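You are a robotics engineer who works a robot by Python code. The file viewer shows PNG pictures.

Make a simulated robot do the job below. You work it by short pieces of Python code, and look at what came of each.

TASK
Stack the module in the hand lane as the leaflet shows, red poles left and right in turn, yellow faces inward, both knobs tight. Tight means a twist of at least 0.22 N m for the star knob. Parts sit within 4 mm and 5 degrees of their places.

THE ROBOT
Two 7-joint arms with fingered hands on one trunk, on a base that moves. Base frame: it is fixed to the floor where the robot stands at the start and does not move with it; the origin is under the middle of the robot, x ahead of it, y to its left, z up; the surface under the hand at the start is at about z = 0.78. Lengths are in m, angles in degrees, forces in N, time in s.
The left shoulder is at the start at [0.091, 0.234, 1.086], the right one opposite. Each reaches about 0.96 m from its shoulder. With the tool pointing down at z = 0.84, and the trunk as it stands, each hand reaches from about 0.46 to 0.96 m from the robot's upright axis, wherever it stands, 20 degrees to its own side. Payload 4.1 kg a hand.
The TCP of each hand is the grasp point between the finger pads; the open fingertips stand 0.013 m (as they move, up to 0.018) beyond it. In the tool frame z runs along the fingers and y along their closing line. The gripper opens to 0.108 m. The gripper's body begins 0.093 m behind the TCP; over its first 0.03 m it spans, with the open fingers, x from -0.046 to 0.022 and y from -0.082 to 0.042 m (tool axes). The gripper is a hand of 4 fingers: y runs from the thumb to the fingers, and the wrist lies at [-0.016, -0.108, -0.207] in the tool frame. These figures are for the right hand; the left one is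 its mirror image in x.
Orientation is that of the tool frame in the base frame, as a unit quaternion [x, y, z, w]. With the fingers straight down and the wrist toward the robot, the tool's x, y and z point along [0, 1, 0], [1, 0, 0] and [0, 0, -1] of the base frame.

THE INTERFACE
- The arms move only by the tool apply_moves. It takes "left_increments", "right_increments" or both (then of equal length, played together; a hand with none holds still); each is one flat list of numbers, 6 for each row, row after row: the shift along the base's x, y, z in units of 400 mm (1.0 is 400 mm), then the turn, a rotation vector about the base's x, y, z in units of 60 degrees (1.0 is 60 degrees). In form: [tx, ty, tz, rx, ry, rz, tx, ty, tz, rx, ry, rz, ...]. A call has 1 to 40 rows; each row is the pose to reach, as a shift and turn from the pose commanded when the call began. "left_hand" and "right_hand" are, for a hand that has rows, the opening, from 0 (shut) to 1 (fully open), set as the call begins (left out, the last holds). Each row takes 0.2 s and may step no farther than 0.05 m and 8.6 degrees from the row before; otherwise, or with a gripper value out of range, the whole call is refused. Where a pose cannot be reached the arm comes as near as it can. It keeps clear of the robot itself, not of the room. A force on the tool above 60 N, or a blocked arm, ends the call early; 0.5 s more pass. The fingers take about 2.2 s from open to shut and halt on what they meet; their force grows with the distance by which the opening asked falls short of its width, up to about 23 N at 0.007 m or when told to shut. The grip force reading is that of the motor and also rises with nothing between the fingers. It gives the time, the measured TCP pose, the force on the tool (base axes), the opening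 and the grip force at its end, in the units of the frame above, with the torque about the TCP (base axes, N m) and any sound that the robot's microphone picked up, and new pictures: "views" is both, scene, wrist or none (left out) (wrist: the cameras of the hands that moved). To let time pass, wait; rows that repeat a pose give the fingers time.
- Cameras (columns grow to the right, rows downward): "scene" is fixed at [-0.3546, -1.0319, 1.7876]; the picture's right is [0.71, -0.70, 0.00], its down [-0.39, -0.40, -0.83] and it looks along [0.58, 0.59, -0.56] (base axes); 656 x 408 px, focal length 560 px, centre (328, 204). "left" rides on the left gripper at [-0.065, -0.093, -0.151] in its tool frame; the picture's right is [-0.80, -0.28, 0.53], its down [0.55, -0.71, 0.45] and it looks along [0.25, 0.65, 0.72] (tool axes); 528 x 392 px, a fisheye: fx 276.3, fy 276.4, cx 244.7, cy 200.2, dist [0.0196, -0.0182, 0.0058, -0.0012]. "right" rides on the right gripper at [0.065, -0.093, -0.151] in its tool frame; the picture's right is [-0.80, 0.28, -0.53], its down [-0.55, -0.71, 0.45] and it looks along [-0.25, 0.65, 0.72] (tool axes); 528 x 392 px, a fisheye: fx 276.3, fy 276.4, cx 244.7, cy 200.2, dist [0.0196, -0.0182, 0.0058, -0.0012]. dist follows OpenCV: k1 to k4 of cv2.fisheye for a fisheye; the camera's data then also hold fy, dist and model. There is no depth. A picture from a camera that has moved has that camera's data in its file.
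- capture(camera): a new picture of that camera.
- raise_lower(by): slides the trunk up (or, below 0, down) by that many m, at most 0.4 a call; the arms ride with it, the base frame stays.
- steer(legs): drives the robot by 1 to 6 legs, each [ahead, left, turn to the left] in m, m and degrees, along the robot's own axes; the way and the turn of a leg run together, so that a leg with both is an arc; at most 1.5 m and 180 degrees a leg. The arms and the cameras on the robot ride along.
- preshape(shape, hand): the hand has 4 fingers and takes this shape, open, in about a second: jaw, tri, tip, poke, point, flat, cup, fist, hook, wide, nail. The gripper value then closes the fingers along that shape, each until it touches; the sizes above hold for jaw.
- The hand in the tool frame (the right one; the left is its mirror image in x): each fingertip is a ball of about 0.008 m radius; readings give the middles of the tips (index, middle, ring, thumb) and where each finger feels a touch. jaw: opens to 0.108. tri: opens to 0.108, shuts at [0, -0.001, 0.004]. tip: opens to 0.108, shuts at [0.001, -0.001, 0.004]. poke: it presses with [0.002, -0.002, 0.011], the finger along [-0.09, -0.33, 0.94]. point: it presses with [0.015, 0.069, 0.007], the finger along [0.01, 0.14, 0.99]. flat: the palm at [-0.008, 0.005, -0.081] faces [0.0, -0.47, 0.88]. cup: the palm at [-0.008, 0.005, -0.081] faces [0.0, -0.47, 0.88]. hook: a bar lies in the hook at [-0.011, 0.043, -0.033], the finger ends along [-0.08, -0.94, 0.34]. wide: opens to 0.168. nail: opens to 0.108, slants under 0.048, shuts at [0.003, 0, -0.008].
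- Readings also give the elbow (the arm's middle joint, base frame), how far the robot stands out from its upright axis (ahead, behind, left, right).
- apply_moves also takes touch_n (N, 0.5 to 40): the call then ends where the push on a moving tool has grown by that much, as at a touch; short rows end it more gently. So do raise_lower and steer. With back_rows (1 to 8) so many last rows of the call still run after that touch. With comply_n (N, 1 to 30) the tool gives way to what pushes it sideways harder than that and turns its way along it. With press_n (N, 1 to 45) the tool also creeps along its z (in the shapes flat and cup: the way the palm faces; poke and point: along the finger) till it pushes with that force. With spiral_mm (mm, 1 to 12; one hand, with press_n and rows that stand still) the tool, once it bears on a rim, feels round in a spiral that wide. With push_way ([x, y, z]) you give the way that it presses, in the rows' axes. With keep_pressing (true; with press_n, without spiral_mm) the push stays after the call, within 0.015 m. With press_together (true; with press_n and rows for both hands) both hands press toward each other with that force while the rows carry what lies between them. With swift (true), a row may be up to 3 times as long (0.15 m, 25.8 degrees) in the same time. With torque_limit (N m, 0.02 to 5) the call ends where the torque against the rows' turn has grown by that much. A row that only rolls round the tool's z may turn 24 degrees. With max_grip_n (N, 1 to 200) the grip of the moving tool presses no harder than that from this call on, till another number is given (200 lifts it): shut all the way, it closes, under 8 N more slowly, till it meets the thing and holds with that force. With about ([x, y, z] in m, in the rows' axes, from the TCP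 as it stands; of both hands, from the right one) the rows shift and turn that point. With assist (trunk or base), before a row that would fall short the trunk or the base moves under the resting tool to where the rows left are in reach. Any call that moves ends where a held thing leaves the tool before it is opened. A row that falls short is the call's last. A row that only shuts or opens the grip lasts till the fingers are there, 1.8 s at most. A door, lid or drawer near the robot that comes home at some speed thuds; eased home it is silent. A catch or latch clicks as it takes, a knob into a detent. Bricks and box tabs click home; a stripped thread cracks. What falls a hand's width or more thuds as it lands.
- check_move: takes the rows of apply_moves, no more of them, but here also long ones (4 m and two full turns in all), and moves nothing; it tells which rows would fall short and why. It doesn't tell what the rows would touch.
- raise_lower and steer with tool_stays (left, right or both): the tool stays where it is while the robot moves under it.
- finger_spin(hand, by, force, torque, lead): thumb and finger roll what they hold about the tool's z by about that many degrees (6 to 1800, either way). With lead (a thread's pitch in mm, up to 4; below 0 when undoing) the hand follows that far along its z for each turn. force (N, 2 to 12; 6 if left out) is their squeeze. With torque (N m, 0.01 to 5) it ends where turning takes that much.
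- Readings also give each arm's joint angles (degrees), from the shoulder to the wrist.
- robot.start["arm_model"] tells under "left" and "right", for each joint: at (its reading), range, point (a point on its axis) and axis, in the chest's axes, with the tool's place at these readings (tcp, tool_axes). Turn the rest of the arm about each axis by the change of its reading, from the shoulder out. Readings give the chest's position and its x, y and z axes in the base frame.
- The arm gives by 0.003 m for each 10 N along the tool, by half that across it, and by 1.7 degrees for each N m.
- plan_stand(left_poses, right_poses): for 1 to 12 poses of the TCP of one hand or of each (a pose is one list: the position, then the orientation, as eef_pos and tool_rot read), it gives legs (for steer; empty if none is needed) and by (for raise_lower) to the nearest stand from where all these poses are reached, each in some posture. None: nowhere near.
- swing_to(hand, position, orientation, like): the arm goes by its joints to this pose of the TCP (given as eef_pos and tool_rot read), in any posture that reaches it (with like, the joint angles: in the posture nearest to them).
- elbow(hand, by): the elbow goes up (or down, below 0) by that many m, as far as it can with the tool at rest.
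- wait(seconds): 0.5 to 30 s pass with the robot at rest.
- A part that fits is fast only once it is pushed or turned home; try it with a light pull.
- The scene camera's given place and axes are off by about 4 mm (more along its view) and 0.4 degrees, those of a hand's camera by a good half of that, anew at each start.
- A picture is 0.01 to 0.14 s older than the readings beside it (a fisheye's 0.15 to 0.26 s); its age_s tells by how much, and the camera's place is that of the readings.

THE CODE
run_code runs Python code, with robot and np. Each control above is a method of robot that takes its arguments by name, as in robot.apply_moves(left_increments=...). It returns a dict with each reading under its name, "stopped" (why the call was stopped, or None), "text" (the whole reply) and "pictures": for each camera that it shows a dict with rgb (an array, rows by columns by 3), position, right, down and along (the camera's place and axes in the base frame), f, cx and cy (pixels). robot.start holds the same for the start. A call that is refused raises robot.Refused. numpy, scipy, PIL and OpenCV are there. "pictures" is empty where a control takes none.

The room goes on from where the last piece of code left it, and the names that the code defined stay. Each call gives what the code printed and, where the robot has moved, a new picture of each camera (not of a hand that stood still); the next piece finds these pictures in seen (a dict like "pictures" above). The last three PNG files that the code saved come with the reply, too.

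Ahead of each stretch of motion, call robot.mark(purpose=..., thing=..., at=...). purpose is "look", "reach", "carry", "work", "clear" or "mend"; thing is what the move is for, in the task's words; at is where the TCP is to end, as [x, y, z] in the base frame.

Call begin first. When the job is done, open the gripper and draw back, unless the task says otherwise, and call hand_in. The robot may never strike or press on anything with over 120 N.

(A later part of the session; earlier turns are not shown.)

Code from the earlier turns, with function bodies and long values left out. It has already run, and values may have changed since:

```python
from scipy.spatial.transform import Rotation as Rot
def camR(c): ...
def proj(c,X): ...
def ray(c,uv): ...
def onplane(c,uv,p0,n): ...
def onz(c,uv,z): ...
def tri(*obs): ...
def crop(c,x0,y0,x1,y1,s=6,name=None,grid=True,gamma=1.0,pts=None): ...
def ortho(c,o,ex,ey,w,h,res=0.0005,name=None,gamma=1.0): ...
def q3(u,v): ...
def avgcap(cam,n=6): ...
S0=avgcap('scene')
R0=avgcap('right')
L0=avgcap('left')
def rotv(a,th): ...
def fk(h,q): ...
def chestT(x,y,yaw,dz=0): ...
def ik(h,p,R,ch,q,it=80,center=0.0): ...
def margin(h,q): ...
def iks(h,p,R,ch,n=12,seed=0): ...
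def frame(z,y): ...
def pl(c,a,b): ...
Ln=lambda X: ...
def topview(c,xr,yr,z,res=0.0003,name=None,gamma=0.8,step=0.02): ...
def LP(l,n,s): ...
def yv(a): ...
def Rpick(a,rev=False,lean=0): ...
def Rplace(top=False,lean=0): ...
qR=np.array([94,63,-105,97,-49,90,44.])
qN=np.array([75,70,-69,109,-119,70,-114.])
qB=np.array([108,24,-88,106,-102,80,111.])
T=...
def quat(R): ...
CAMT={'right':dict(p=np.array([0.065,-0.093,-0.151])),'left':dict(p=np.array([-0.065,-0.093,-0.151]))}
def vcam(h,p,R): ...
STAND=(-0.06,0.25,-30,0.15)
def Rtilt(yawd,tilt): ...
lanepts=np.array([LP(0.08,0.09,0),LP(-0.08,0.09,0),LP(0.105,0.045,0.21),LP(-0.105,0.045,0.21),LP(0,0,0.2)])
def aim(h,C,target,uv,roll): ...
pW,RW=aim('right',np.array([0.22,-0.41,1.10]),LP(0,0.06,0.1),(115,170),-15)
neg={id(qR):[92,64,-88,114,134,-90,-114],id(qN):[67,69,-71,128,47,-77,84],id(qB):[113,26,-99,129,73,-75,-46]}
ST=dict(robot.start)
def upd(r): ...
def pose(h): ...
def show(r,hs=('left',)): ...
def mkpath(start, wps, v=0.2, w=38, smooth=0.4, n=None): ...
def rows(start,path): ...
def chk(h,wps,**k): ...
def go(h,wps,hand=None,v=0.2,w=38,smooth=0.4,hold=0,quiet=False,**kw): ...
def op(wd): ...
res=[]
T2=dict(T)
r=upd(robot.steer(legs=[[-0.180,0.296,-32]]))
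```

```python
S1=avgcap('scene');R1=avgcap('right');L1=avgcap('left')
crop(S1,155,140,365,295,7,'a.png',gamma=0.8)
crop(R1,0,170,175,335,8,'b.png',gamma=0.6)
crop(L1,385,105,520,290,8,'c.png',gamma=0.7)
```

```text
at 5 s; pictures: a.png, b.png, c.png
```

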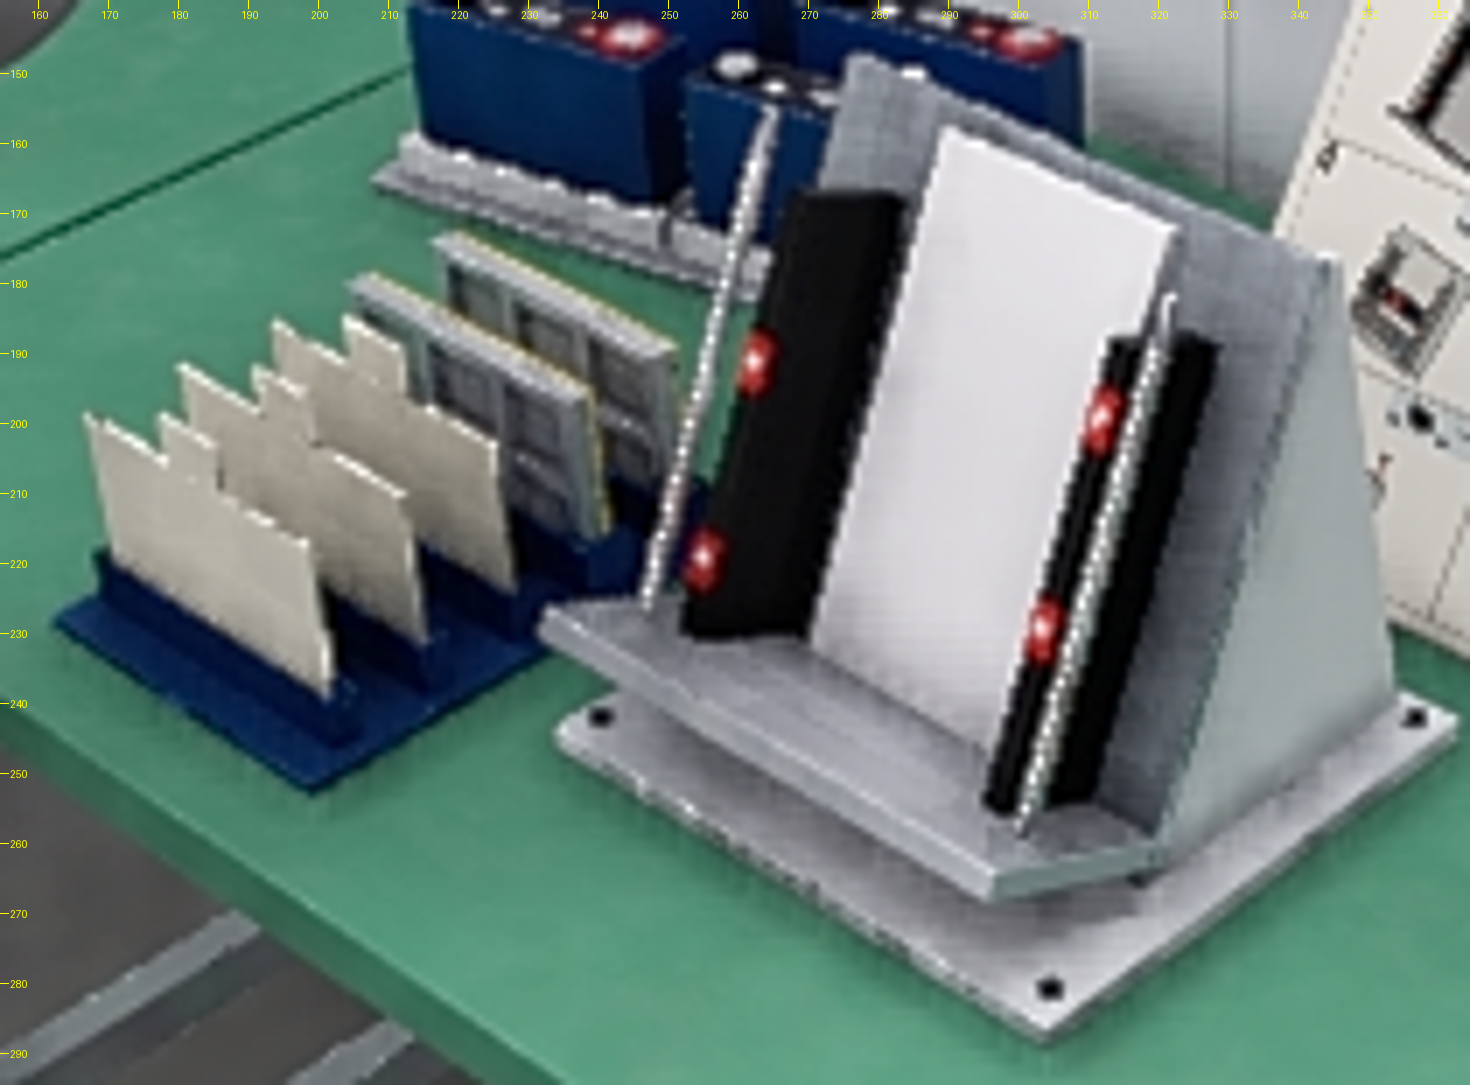

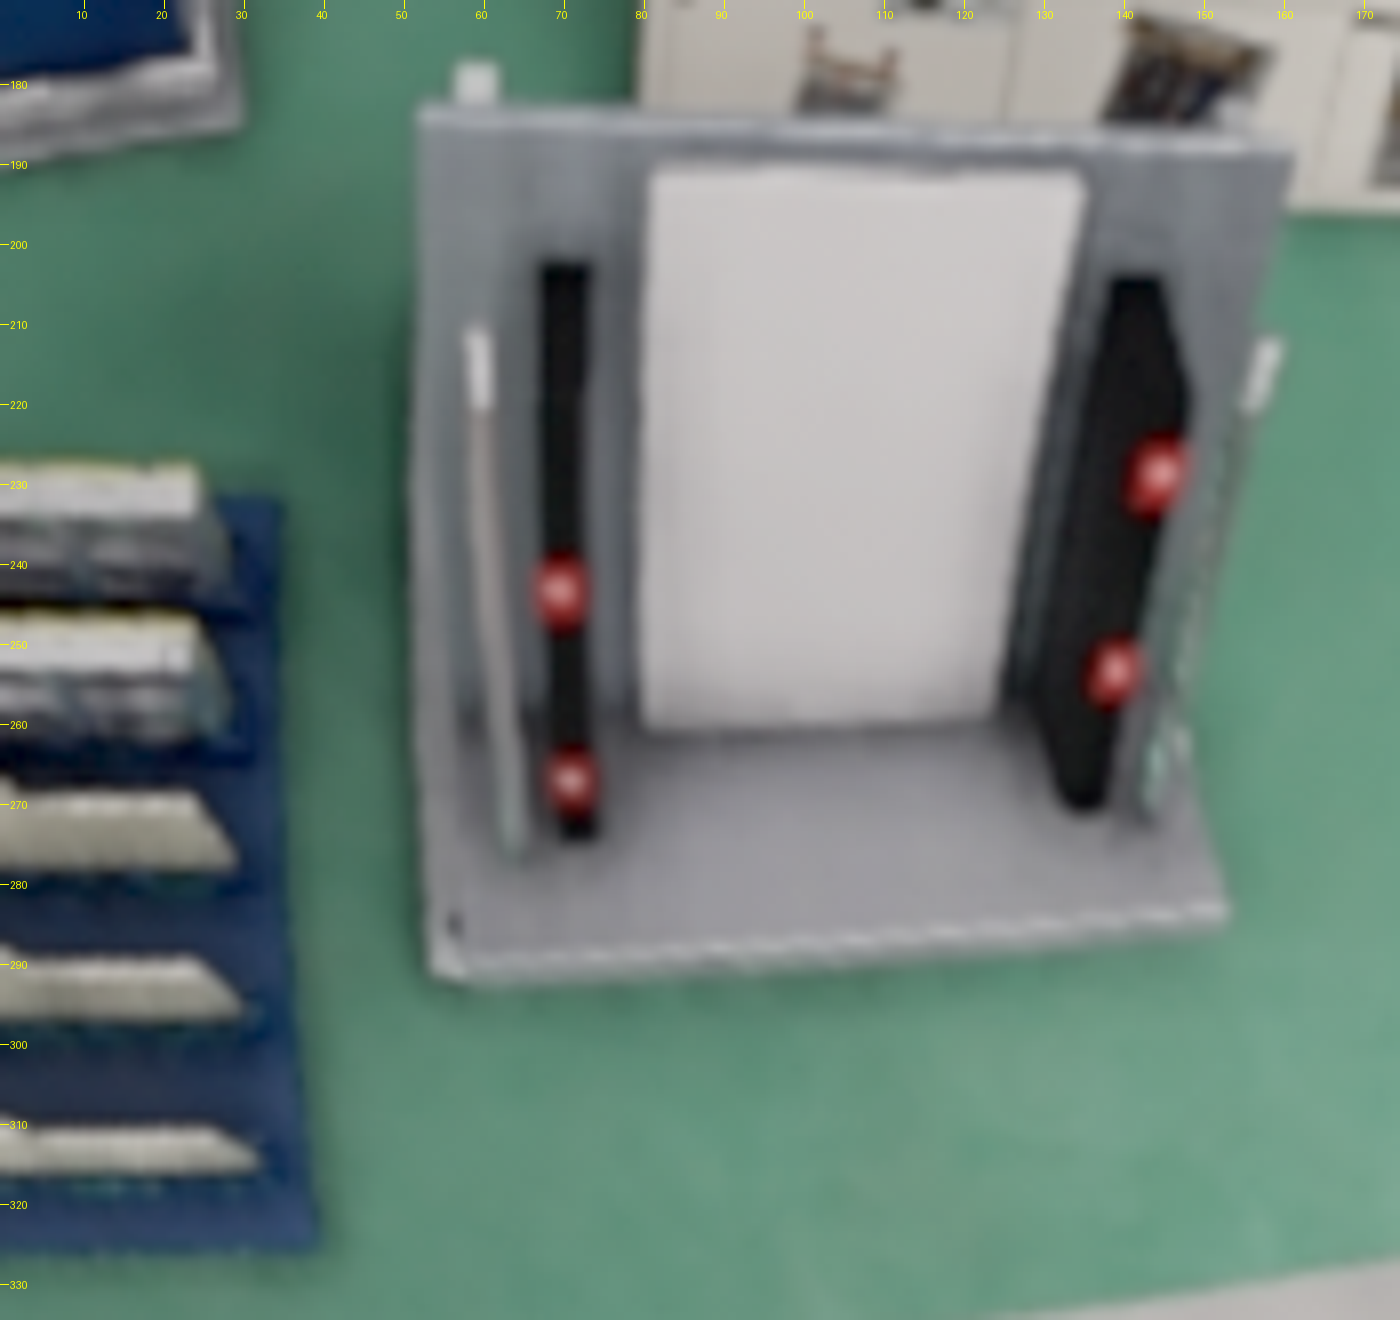

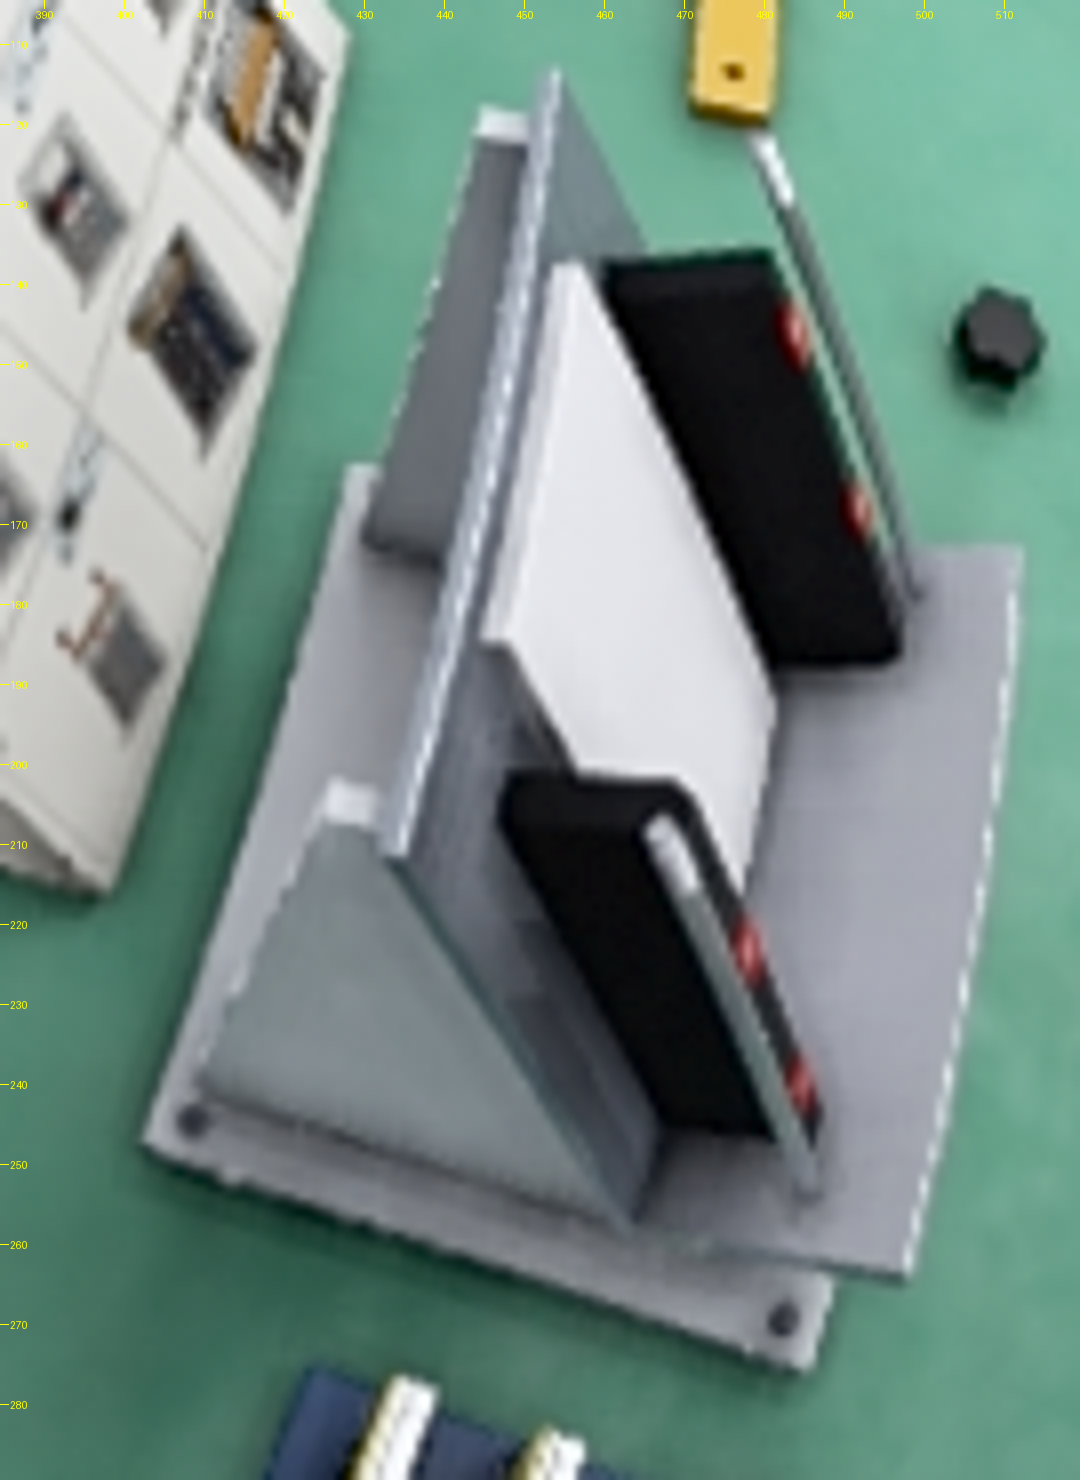

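```python
def chest(): 
    A=np.array(ST['chest axes']).T; U,_,Vt=np.linalg.svd(A); return np.array(ST['chest position']),U@Vt
def simpath(h,wps,q=None,start=None,ch=None,verbose=False):
    ch=ch or chest(); q=np.array(ST[h+'_joint angles'] if q is None else q,float); pa=mkpath(start or pose(h),wps,0.25,40,0.2); mm=999;ee=0
    for p,R in pa:
        q,e,pt=ik(h,p,R,ch,q,14,0.3); mm=min(mm,margin(h,q)); ee=max(ee,e)
        if verbose: print(p.round(3),q.round(),round(e,4),pt[3].round(2))
    return q,mm,ee,pt
for C in ([0.22,-0.36,1.12],[0.30,-0.40,1.12]):
  for uv in ((90,220),):
   for roll in (-60,-30,0,30,60,90,120):
    p,R=aim('right',np.array(C),LP(0,0.06,0.1),uv,roll); c=vcam('right',p,R)
    q,mm,ee,pt=simpath('right',[(p,R)])
    print(C,roll,'tcp',p.round(2),'z',R[:,2].round(2),'y',R[:,1].round(2),'rot',round(np.degrees(Rot.from_matrix(R@pose('right')[1].T).magnitude())),q.round(),round(mm),round(ee,3),pt[3].round(2),pt[5].round(2),proj(S0,pt[[3,5]]).round().tolist())
```

```text
[0.22, -0.36, 1.12] -60 tcp [ 0.36 -0.24  1.12] z [ 0.69  0.44 -0.57] y [-0.05  0.82  0.56] rot 120 [  75.   33.   12.    2.  -91.  108. -172.] 0 0.765 [ 0.1  -0.21  1.24] [ 0.32 -0.47  1.23] [[197.0, 178.0], [372.0, 190.0]]
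[0.22, -0.36, 1.12] -30 tcp [ 0.38 -0.27  1.09] z [ 0.54  0.46 -0.7 ] y [0.37 0.62 0.69] rot 95 [  72.   34.   10.    2.  -88.  100. -172.] 0 0.632 [ 0.09 -0.22  1.22] [ 0.3  -0.48  1.2 ] [[195.0, 190.0], [370.0, 212.0]]
[0.22, -0.36, 1.12] 0 tcp [ 0.38 -0.3   1.04] z [ 0.36  0.55 -0.75] y [0.74 0.32 0.59] rot 74 [  61.   34.    7.   11.  -86.   93. -172.] 0 0.486 [ 0.06 -0.22  1.15] [ 0.26 -0.49  1.12] [[187.0, 227.0], [358.0, 255.0]]
[0.22, -0.36, 1.12] 30 tcp [ 0.35 -0.3   1.  ] z [ 0.21  0.68 -0.7 ] y [0.96 0.01 0.3 ] rot 59 [  47.   36.    4.   35.  -86.   86. -172.] 0 0.284 [-0.   -0.22  1.08] [ 0.22 -0.47  1.1 ] [[164.0, 272.0], [336.0, 270.0]]
[0.22, -0.36, 1.12] 60 tcp [ 0.31 -0.29  0.97] z [ 0.12  0.81 -0.57] y [ 0.96 -0.23 -0.12] rot 57 [  37.   41.   -4.   50.  -85.   83. -172.] 0 0.098 [-0.07 -0.23  1.05] [ 0.18 -0.45  1.09] [[138.0, 301.0], [312.0, 278.0]]
[0.22, -0.36, 1.12] 90 tcp [ 0.27 -0.27  0.96] z [ 0.13  0.91 -0.4 ] y [ 0.76 -0.34 -0.55] rot 67 [  35.   59.  -36.   63.  -60.   71. -161.] 11 0.0 [-0.14 -0.27  1.11] [ 0.15 -0.43  1.09] [[102.0, 310.0], [292.0, 279.0]]
[0.22, -0.36, 1.12] 120 tcp [ 0.23 -0.24  0.98] z [ 0.22  0.95 -0.22] y [ 0.4  -0.29 -0.87] rot 87 [  45.   74.  -65.   76.  -41.   64. -137.] 19 0.0 [-0.17 -0.29  1.2 ] [ 0.13 -0.4   1.11] [[78.0, 286.0], [275.0, 270.0]]
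[0.3, -0.4, 1.12] -60 tcp [ 0.41 -0.25  1.12] z [ 0.56  0.59 -0.57] y [-0.25  0.79  0.56] rot 132 [  89.   32.    9.    2.  -89.  110. -172.] 0 0.744 [ 0.13 -0.19  1.32] [ 0.36 -0.42  1.39] [[194.0, 128.0], [371.0, 97.0]]
[0.3, -0.4, 1.12] -30 tcp [ 0.44 -0.28  1.09] z [ 0.41  0.58 -0.7 ] y [0.2  0.69 0.69] rot 108 [  88.   31.    1.    2.  -86.  103. -172.] 0 0.622 [ 0.14 -0.18  1.32] [ 0.37 -0.41  1.37] [[196.0, 130.0], [371.0, 100.0]]
[0.3, -0.4, 1.12] 0 tcp [ 0.44 -0.3   1.04] z [ 0.22  0.63 -0.75] y [0.63 0.49 0.59] rot 86 [  86.   30.   -7.    2.  -83.   98. -172.] 0 0.505 [ 0.14 -0.18  1.29] [ 0.38 -0.4   1.33] [[199.0, 139.0], [373.0, 118.0]]
[0.3, -0.4, 1.12] 30 tcp [ 0.42 -0.31  1.  ] z [ 0.04  0.71 -0.7 ] y [0.92 0.24 0.3 ] rot 69 [  80.   30.  -15.    2.  -82.   95. -172.] 0 0.384 [ 0.14 -0.18  1.26] [ 0.38 -0.41  1.27] [[202.0, 158.0], [373.0, 152.0]]
[0.3, -0.4, 1.12] 60 tcp [ 0.38 -0.31  0.97] z [-0.08  0.82 -0.57] y [ 0.99  0.01 -0.12] rot 61 [  72.   31.  -28.    2.  -77.   95. -172.] 0 0.249 [ 0.12 -0.2   1.2 ] [ 0.34 -0.44  1.16] [[200.0, 189.0], [368.0, 208.0]]
[0.3, -0.4, 1.12] 90 tcp [ 0.33 -0.3   0.96] z [-0.1   0.91 -0.4 ] y [ 0.82 -0.15 -0.55] rot 66 [  57.   42.  -42.   19.  -65.   93. -172.] 0 0.075 [ 0.02 -0.24  1.14] [ 0.25 -0.48  1.09] [[175.0, 246.0], [350.0, 269.0]]
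[0.3, -0.4, 1.12] 120 tcp [ 0.28 -0.28  0.98] z [-0.02  0.98 -0.22] y [ 0.46 -0.18 -0.87] rot 82 [  57.   57.  -68.   42.  -45.   88. -152.] 19 0.0 [-0.05 -0.28  1.17] [ 0.22 -0.46  1.11] [[148.0, 259.0], [334.0, 263.0]]
at 5 s; pictures: none, as the robot has not moved
```

```python
print('lane',proj(S0,lanepts).round().tolist())
for C in ([0.15,-0.36,1.02],[0.20,-0.38,1.0]):
  for uv in ((110,200),):
   for roll in (60,80,100,120):
    p,R=aim('right',np.array(C),LP(0,0.07,0.1),uv,roll); c=vcam('right',p,R)
    q,mm,ee,pt=simpath('right',[(p,R)])
    print(C,roll,'tcp',p.round(2),'z',R[:,2].round(2),'y',R[:,1].round(2),'rot',round(np.degrees(Rot.from_matrix(R@pose('right')[1].T).magnitude())),q.round(),round(mm),round(ee,3),pt[3].round(2),pt[5].round(2),proj(S0,np.r_[pt[[3,5]],[p],[C]]).round().tolist())
    print('     lane in right',proj(c,lanepts).round().tolist())
```

```text
lane [[240.0, 230.0], [282.0, 255.0], [264.0, 155.0], [322.0, 182.0], [302.0, 172.0]]
[0.15, -0.36, 1.02] 60 tcp [ 0.27 -0.27  0.91] z [ 0.23  0.89 -0.38] y [ 0.97 -0.23  0.06] rot 70 [  28.   30.   15.   44.  -85.   90. -172.] 0 0.179 [-0.07 -0.17  0.98] [ 0.12 -0.44  0.96] [[128.0, 313.0], [290.0, 340.0], [291.0, 282.0], [272.0, 290.0]]
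     lane in right [[102.0, 282.0], [176.0, 252.0], [61.0, 164.0], [140.0, 92.0], [115.0, 137.0]]
[0.15, -0.36, 1.02] 80 tcp [ 0.25 -0.25  0.9 ] z [ 0.21  0.95 -0.23] y [ 0.93 -0.26 -0.24] rot 77 [  22.   33.    8.   53.  -81.   88. -172.] 0 0.061 [-0.11 -0.17  0.97] [ 0.1  -0.42  0.96] [[108.0, 327.0], [275.0, 341.0], [278.0, 285.0], [272.0, 290.0]]
     lane in right [[129.0, 280.0], [189.0, 227.0], [52.0, 185.0], [103.0, 88.0], [94.0, 139.0]]
[0.15, -0.36, 1.02] 100 tcp [ 0.23 -0.23  0.91] z [ 0.23  0.97 -0.07] y [ 0.82 -0.23 -0.53] rot 87 [  17.   44.  -12.   61.  -63.   79. -164.] 8 0.0 [-0.17 -0.2   1.  ] [ 0.08 -0.41  0.96] [[81.0, 342.0], [262.0, 341.0], [264.0, 284.0], [272.0, 290.0]]
     lane in right [[154.0, 268.0], [193.0, 198.0], [50.0, 207.0], [66.0, 97.0], [74.0, 148.0]]
[0.15, -0.36, 1.02] 120 tcp [ 0.21 -0.21  0.92] z [0.29 0.96 0.08] y [ 0.63 -0.13 -0.76] rot 99 [  16.   56.  -30.   70.  -47.   71. -148.] 19 0.0 [-0.22 -0.23  1.04] [ 0.07 -0.39  0.98] [[59.0, 346.0], [250.0, 336.0], [251.0, 280.0], [272.0, 290.0]]
     lane in right [[173.0, 249.0], [188.0, 170.0], [56.0, 228.0], [34.0, 120.0], [59.0, 165.0]]
[0.2, -0.38, 1.0] 60 tcp [ 0.31 -0.27  0.9 ] z [ 0.12  0.93 -0.34] y [ 0.99 -0.1   0.08] rot 75 [  50.   31.    4.    2.  -83.   95. -172.] 0 0.301 [ 0.03 -0.21  1.08] [ 0.19 -0.47  0.95] [[175.0, 258.0], [324.0, 334.0], [304.0, 278.0], [297.0, 291.0]]
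     lane in right [[103.0, 282.0], [171.0, 262.0], [68.0, 159.0], [141.0, 86.0], [121.0, 132.0]]
[0.2, -0.38, 1.0] 80 tcp [ 0.29 -0.26  0.89] z [ 0.09  0.98 -0.19] y [ 0.97 -0.13 -0.23] rot 80 [  36.   32.    2.   27.  -80.   94. -172.] 0 0.139 [-0.03 -0.19  1.01] [ 0.16 -0.45  0.94] [[147.0, 296.0], [308.0, 341.0], [291.0, 282.0], [297.0, 291.0]]
     lane in right [[130.0, 279.0], [187.0, 238.0], [57.0, 177.0], [101.0, 82.0], [98.0, 132.0]]
[0.2, -0.38, 1.0] 100 tcp [ 0.26 -0.24  0.89] z [ 0.1   0.99 -0.03] y [ 0.85 -0.1  -0.51] rot 88 [  29.   39.  -16.   41.  -64.   89. -172.] 0 0.014 [-0.09 -0.2   1.01] [ 0.14 -0.43  0.94] [[123.0, 316.0], [294.0, 340.0], [278.0, 283.0], [297.0, 291.0]]
     lane in right [[155.0, 268.0], [194.0, 210.0], [53.0, 198.0], [62.0, 93.0], [76.0, 140.0]]
[0.2, -0.38, 1.0] 120 tcp [ 0.24 -0.22  0.91] z [0.15 0.98 0.12] y [ 0.66 -0.01 -0.75] rot 99 [  27.   48.  -33.   52.  -49.   84. -155.] 17 0.0 [-0.14 -0.23  1.03] [ 0.12 -0.42  0.95] [[103.0, 327.0], [282.0, 338.0], [265.0, 279.0], [297.0, 291.0]]
     lane in right [[174.0, 249.0], [193.0, 181.0], [55.0, 219.0], [29.0, 117.0], [58.0, 156.0]]
at 5 s; pictures: none, as the robot has not moved
```

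```python
pW,RW=aim('right',np.array([0.13,-0.39,1.03]),LP(0,0.07,0.1),(110,200),112); print(pW,simpath('right',[(pW,RW)]))
def two(wl,wr,v=0.22,w=38,smooth=0.5):
    sl,sr=pose('left'),pose('right')
    n=max(len(mkpath(sl,wl,v,w,smooth)),len(mkpath(sr,wr,v,w,smooth)))
    return dict(left_increments=rows(sl,mkpath(sl,wl,v,w,smooth,n)),right_increments=rows(sr,mkpath(sr,wr,v,w,smooth,n)))
wl=[(np.array([0.469,0.231,0.955]),Rpick(4.2,True))]
print(simpath('left',wl))
a=two(wl,[(pW,RW)]); print(len(a['left_increments'])/6); print(robot.check_move(**a)['text'])
```

```text
[ 0.1916 -0.2492  0.9218] (array([  16.784 ,   52.8788,  -20.9796,   62.3221,  -52.6436,   78.9652, -156.2303]), np.float64(15.769680398970422), np.float64(2.666634092509693e-16), array([[-0.1193,  0.153 ,  1.2501],
       [-0.1526,  0.0875,  1.2509],
       [-0.1775, -0.0034,  1.1852],
       [-0.205 , -0.2235,  1.0315],
       [-0.1454, -0.3042,  0.9859],
       [ 0.0527, -0.4282,  0.9806],
       [ 0.0871, -0.3913,  0.9586]]))
(array([ 66.1281,  58.3967, -65.8747, 102.4917, 120.6738, -85.7779, -89.8389]), np.float64(20.812229272082902), np.float64(5.18408915740727e-16), array([[0.0556, 0.4344, 1.2504],
       [0.1094, 0.4832, 1.2629],
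       [0.2201, 0.5116, 1.2518],
       [0.4861, 0.5475, 1.2235],
       [0.5202, 0.4431, 1.214 ],
       [0.5781, 0.2227, 1.162 ],
       [0.5451, 0.2203, 1.118 ]]))
22.0
every row is in reach
left fingertips at the last pose, as now bent (base frame): [[0.406, 0.239, 0.953], [0.406, 0.22, 0.953], [0.408, 0.202, 0.957], [0.529, 0.232, 0.955]]
right fingertips at the last pose, as now bent (base frame): [[0.24, -0.257, 0.889], [0.228, -0.253, 0.874], [0.216, -0.254, 0.861], [0.142, -0.235, 0.96]]
at 5 s; pictures: scene
```

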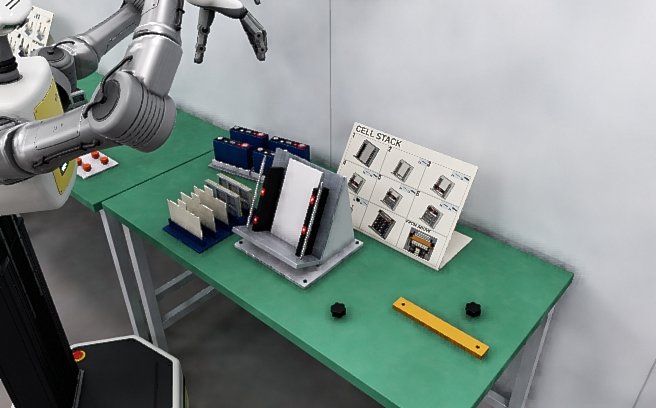

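```python
robot.mark(purpose='reach',thing='first end plate',at=[0.469,0.231,0.865])
r=upd(robot.apply_moves(**a,left_hand=op(0.028))); show(r,('left','right')); print(r['left_fingertips'])
S2=avgcap('scene',3);R2=avgcap('right',4);L2=avgcap('left',4)
crop(L2,200,60,528,392,4,'a.png',gamma=0.7)
crop(R2,0,80,240,320,5,'b.png',gamma=0.6)
crop(S2,120,20,380,300,5,'c.png',gamma=0.8)
```

```text
t 10.7 stopped: None
  left p [0.4671, 0.234, 0.9572] q [0.733, -0.68, -0.001, 0.001] F [-0.3, 0.6, -0.1] T [-0.06, -0.01, 0.0] w 0.0272 g 0.0 J [51.4, 51.9, -42.6, 104.2, 111.5, -100.7, -82.3]
  right p [0.1879, -0.2487, 0.9234] q [0.675, 0.2, 0.362, -0.611] F [0.3, -0.2, 1.3] T [0.0, 0.03, 0.01] w 0.1075 g 0.0 J [16.9, 56.4, -26.1, 64.6, -47.4, 75.9, -157.8]
  > left joints allow a turn about the tool's z of: [110.0, -170.0]
  > right joints allow a turn about the tool's z of: [80.0, -20.0]
[[-0.0089, 0.0207, 0.0052], [0.0095, 0.0211, 0.0038], [0.0268, 0.0217, 0.0005], [0.0009, -0.0224, 0.0029]]
at 11 s; pictures: scene, right, left, a.png, b.png, c.png
```

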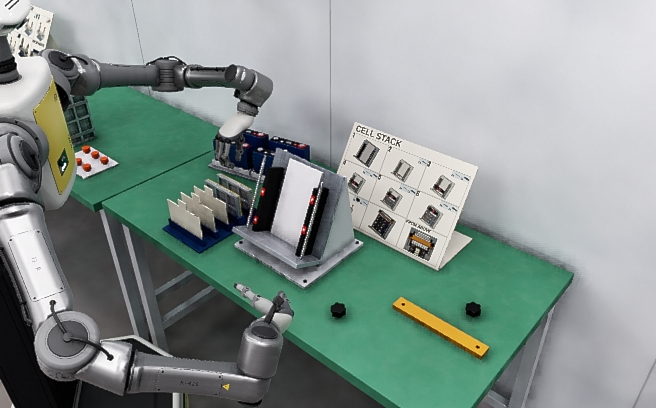

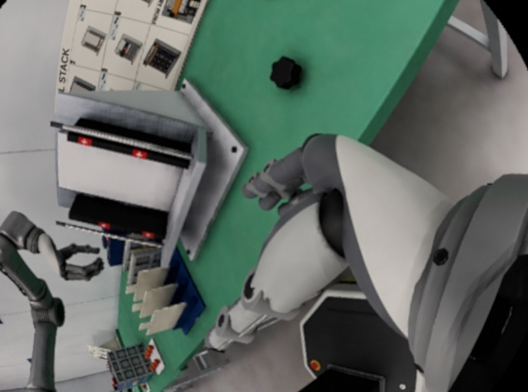

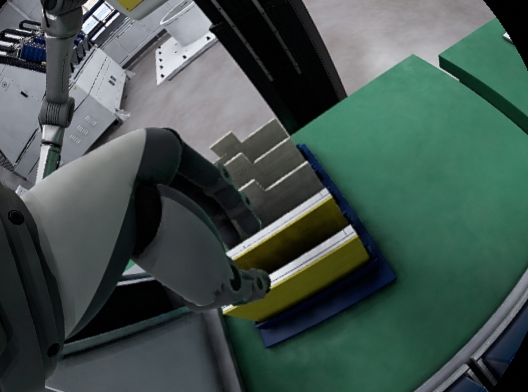

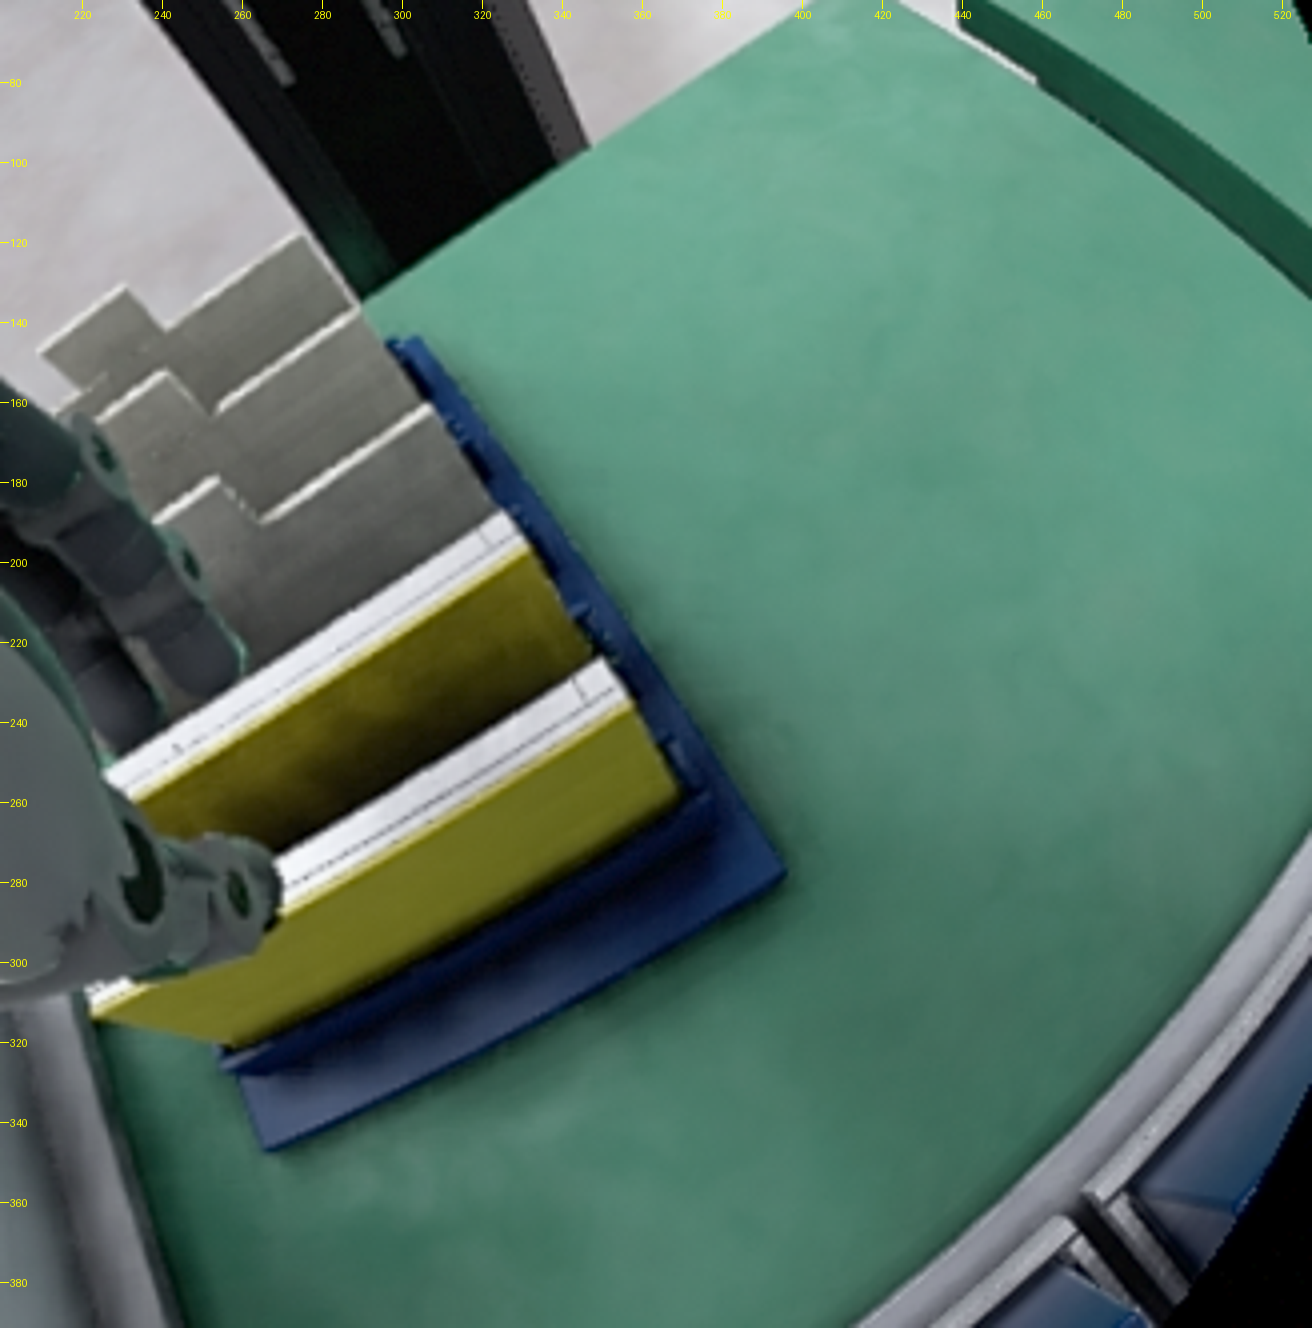

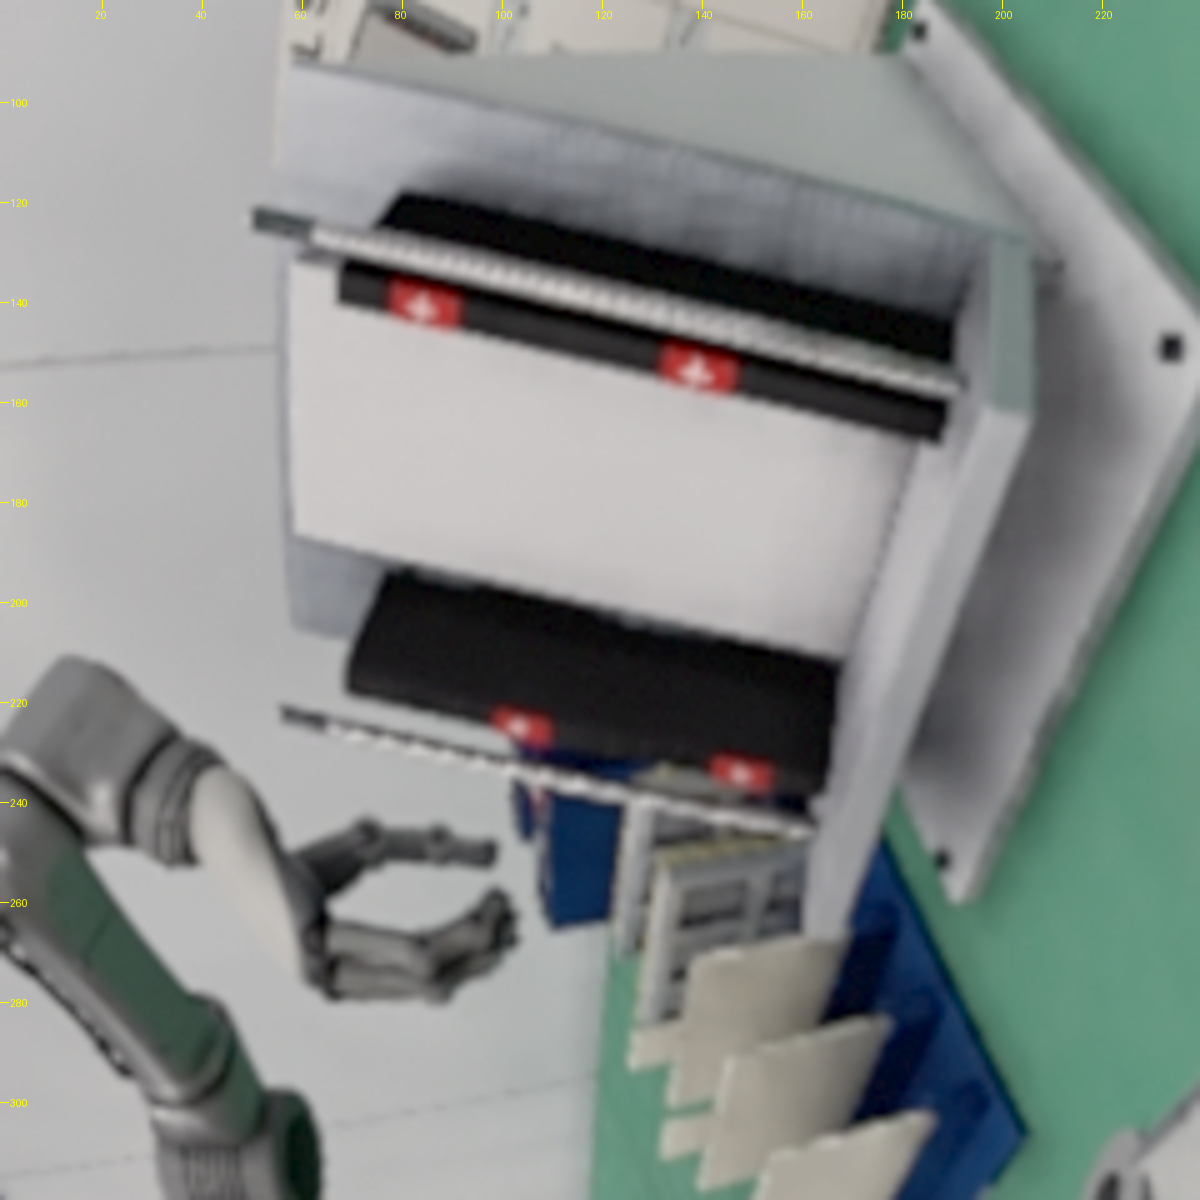

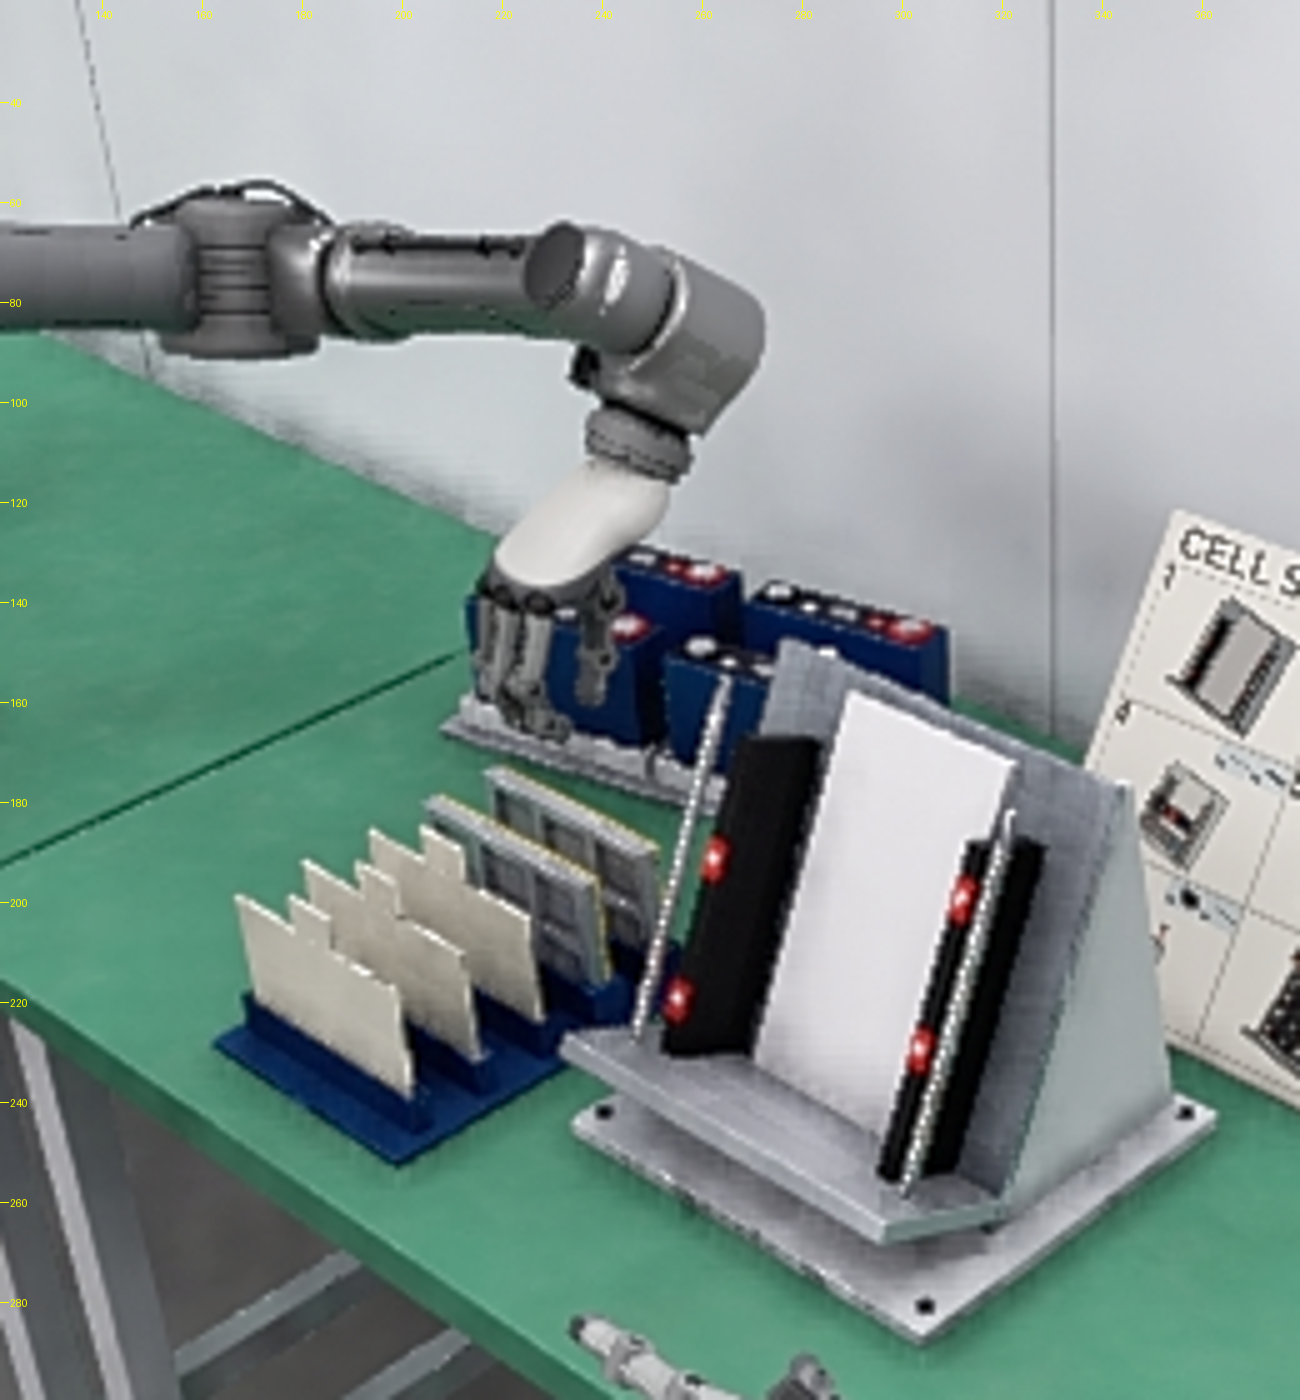

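```python
for h,c in (('left',L2),('right',R2)):
    p,Rt=pose(h); print(h,Rt.T@(c['position']-p),np.degrees(Rot.from_matrix((Rt.T@camR(c))@CAMT[h]['R'].T).as_rotvec()))
def cent(c,uv,rad,mode):
    im=c['rgb'].astype(float); u,v=uv
    for it in range(4):
        x0,x1=max(0,int(u-rad-2)),min(im.shape[1],int(u+rad+3)); y0,y1=max(0,int(v-rad-2)),min(im.shape[0],int(v+rad+3))
        sub=im[y0:y1,x0:x1]; yy,xx=np.mgrid[y0:y1,x0:x1]; m=np.hypot(xx-u,yy-v)<=rad
        f={'dark':-sub.mean(2),'bright':sub.min(2),'red':sub[...,0]-sub[...,1]}[mode]
        lo,hi=np.percentile(f[m],30),f[m].max(); wgt=np.clip(f-(lo+0.35*(hi-lo)),0,None)*m
        u,v=(wgt*xx).sum()/wgt.sum(),(wgt*yy).sum()/wgt.sum()
    return (round(u,2),round(v,2))
def cp(x0,y0,s): return lambda X,Y:(x0+X/s-0.5,y0+Y/s-0.5)
PIC={'S':(S1,'scene'),'R0':(R0,'right'),'R1':(R1,'right'),'R2':(R2,'right'),'L0':(L0,'left'),'L1':(L1,'left'),'L2':(L2,'left')}
OBS=[]
def add(pic,name,uv,mode=None,rad=3,sig=None):
    if mode:
        u2=cent(PIC[pic][0],uv,rad,mode)
        if np.hypot(u2[0]-uv[0],u2[1]-uv[1])>1.5: print('moved',pic,name,uv,u2)
        uv=u2
    OBS.append((pic,name,np.array(uv,float),sig or (0.3 if mode else 0.6)))
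f=cp(155,140,7)
for n,xy in dict(labL2=(755,361),labL1=(703,557),labR2=(1102,416),labR1=(1043,628)).items(): add('S',n,f(*xy),'bright',2)
for n,xy in dict(hFL=(601,717),hFR=(1051,989),hBR=(1416,717)).items(): add('S',n,f(*xy),'dark',2.5)
for n,xy in dict(rodLt=(771,106),rodRt=(1170,292),rodLb=(646,610),rodRb=(1021,832),wTL=(944,130),wTR=(1170,235),wBL=(812,648),fFL=(538,612),fFR=(990,880),e1a=(434,243),e1d=(678,343),e2a=(349,285),e2d=(594,388),s3L=(85,414),s3R=(308,540),s2L=(180,364),s2R=(405,492),s1L=(275,320),s1R=(497,444)).items(): add('S',n,f(*xy))
add('S','bh1',q3(1210,913),'dark',2.5); add('S','bh2',q3(1433,1042),'dark',2.5)
add('S','pFRr',q3(905,436),'bright',2.5);add('S','pFLr',q3(780,401),'bright',2.5);add('S','pNLr',q3(735,434),'bright',2.5);add('S','pNRb',(259.7,148.6),'bright',2.5);add('S','pFRb',(275,137.5),'bright',2.5);add('S','pNLb',(219.6,137.4),'bright',2.5);add('S','pFLb',(235.5,127),'bright',2.5)
f=cp(0,180,6)
for n,xy in dict(labR2=(646,953),labR1=(577,1068),labL1=(20,820)).items(): add('R0',n,f(*xy),'bright',3)
for n,xy in dict(wTL=(200,335),wTR=(680,607),wBL=(162,790),wBR=(500,982),rodRb=(597,1172),rodRt=(797,908)).items(): add('R0',n,f(*xy),sig=1)
add('R0','bh1',q3(672,1127),'dark',3);add('R0','pFRr',q3(123,326),'bright',4);add('R0','pNRr',q3(60,413),'bright',4);add('R0','pFRb',q3(20,285),'bright',4)
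f=cp(0,170,8)
for n,xy in dict(labL2=(561,590),labL1=(572,780),labR2=(1160,474),labR1=(1116,670)).items(): add('R1',n,f(*xy),'bright',2.5)
for n,xy in dict(rodLt=(477,333),rodRt=(1270,345),rodLb=(513,852),rodRb=(1152,805),wTL=(652,180),wTR=(1083,188),wBL=(643,728),wBR=(998,718),fFL=(432,960),fFR=(1230,905),s1R=(194,799),s2R=(196,963),s3R=(214,1133)).items(): add('R1',n,f(*xy),sig=0.8)
add('R1','bh1',(214.5,243.5),'dark',2.5)
f=cp(0,80,5)
for n,xy in dict(labR2=(422,308),labR1=(696,373),labL2=(519,726),labL1=(740,773)).items(): add('R2',n,f(*xy),'bright',3)
for n,xy in dict(hFR=(1171,347),hBR=(919,30),hFL=(941,859)).items(): add('R2',n,f(*xy),'dark',3)
for n,xy in dict(rodRt=(253,218),rodLt=(281,714),rodRb=(962,388),rodLb=(812,832),wTL=(295,532),wTR=(292,262),fFR=(990,410),s1R=(692,958),s2R=(726,1058),s3R=(766,1157)).items(): add('R2',n,f(*xy))
f=cp(360,170,6)
add('L0','hBL',f(610,469),'dark',3.5);add('L0','hFL',f(975,981),'dark',3)
for n,xy in dict(e1a=(230,1202),e1b=(208,1158),e1c=(688,856),e1d=(664,818),e2d=(754,958),e2c=(779,992),s1R=(850,1114)).items(): add('L0',n,f(*xy))
for nm,uv in dict(pFRr=(339.3,203.3),pFRb=(300.5,244.3),pNRr=(374.7,232.3),pNRb=(332.7,277),pFLr=(278,267.3),pNLr=(307.7,302)).items(): add('L0',nm,uv,'bright',6)
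f=cp(385,105,8)
add('L1','hBL',f(192,1118),'dark',2.5);add('L1','hFL',f(783,1320),'dark',2.5);add('L1','bh1',f(733,71),'dark',2.5)
for n,xy in dict(labL2=(748,950),labL1=(800,1087),labR2=(794,332),labR1=(858,511)).items(): add('L1',n,f(*xy),'bright',1.5,0.6)
for n,xy in dict(rodLt=(657,823),rodRt=(760,138),rodLb=(812,1190),rodRb=(915,598),wTL=(506,642),wTR=(582,263),wBR=(778,700),fFL=(908,1275),fFR=(1022,548),e1d=(394,1374),e1c=(438,1386),e2d=(541,1426),e2c=(584,1440)).items(): add('L1',n,f(*xy))
f=cp(200,60,4)
for n,xy in dict(e1a=(603,657),e1b=(632,704),e1d=(91,1018),e2a=(502,509),e2b=(529,546),s1L=(429,405),s2L=(356,310),s3L=(302,233),t3L=(126,287),t3R=(40,351),t2L=(166,371),t1L=(218,479)).items(): add('L2',n,f(*xy),sig=0.5)
crop(L1,260,245,400,392,8,'a.png',gamma=0.7)
crop(L1,390,265,520,385,9,'b.png',gamma=0.7)
crop(R2,200,20,400,140,7,'c.png',gamma=0.45)
```

```text
left [-0.0663 -0.0951 -0.1522] [-0.1598 -0.246  -0.0605]
right [ 0.0654 -0.0913 -0.151 ] [ 0.0802  0.1337 -0.1245]
moved S pFLb (235.5, 127) (np.float64(237.21), np.float64(124.31))
moved L1 labL1 (484.5, 240.375) (np.float64(487.41), np.float64(238.55))
moved L1 labR1 (491.75, 168.375) (np.float64(492.61), np.float64(166.75))
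at 11 s; pictures: a.png, b.png, c.png
```

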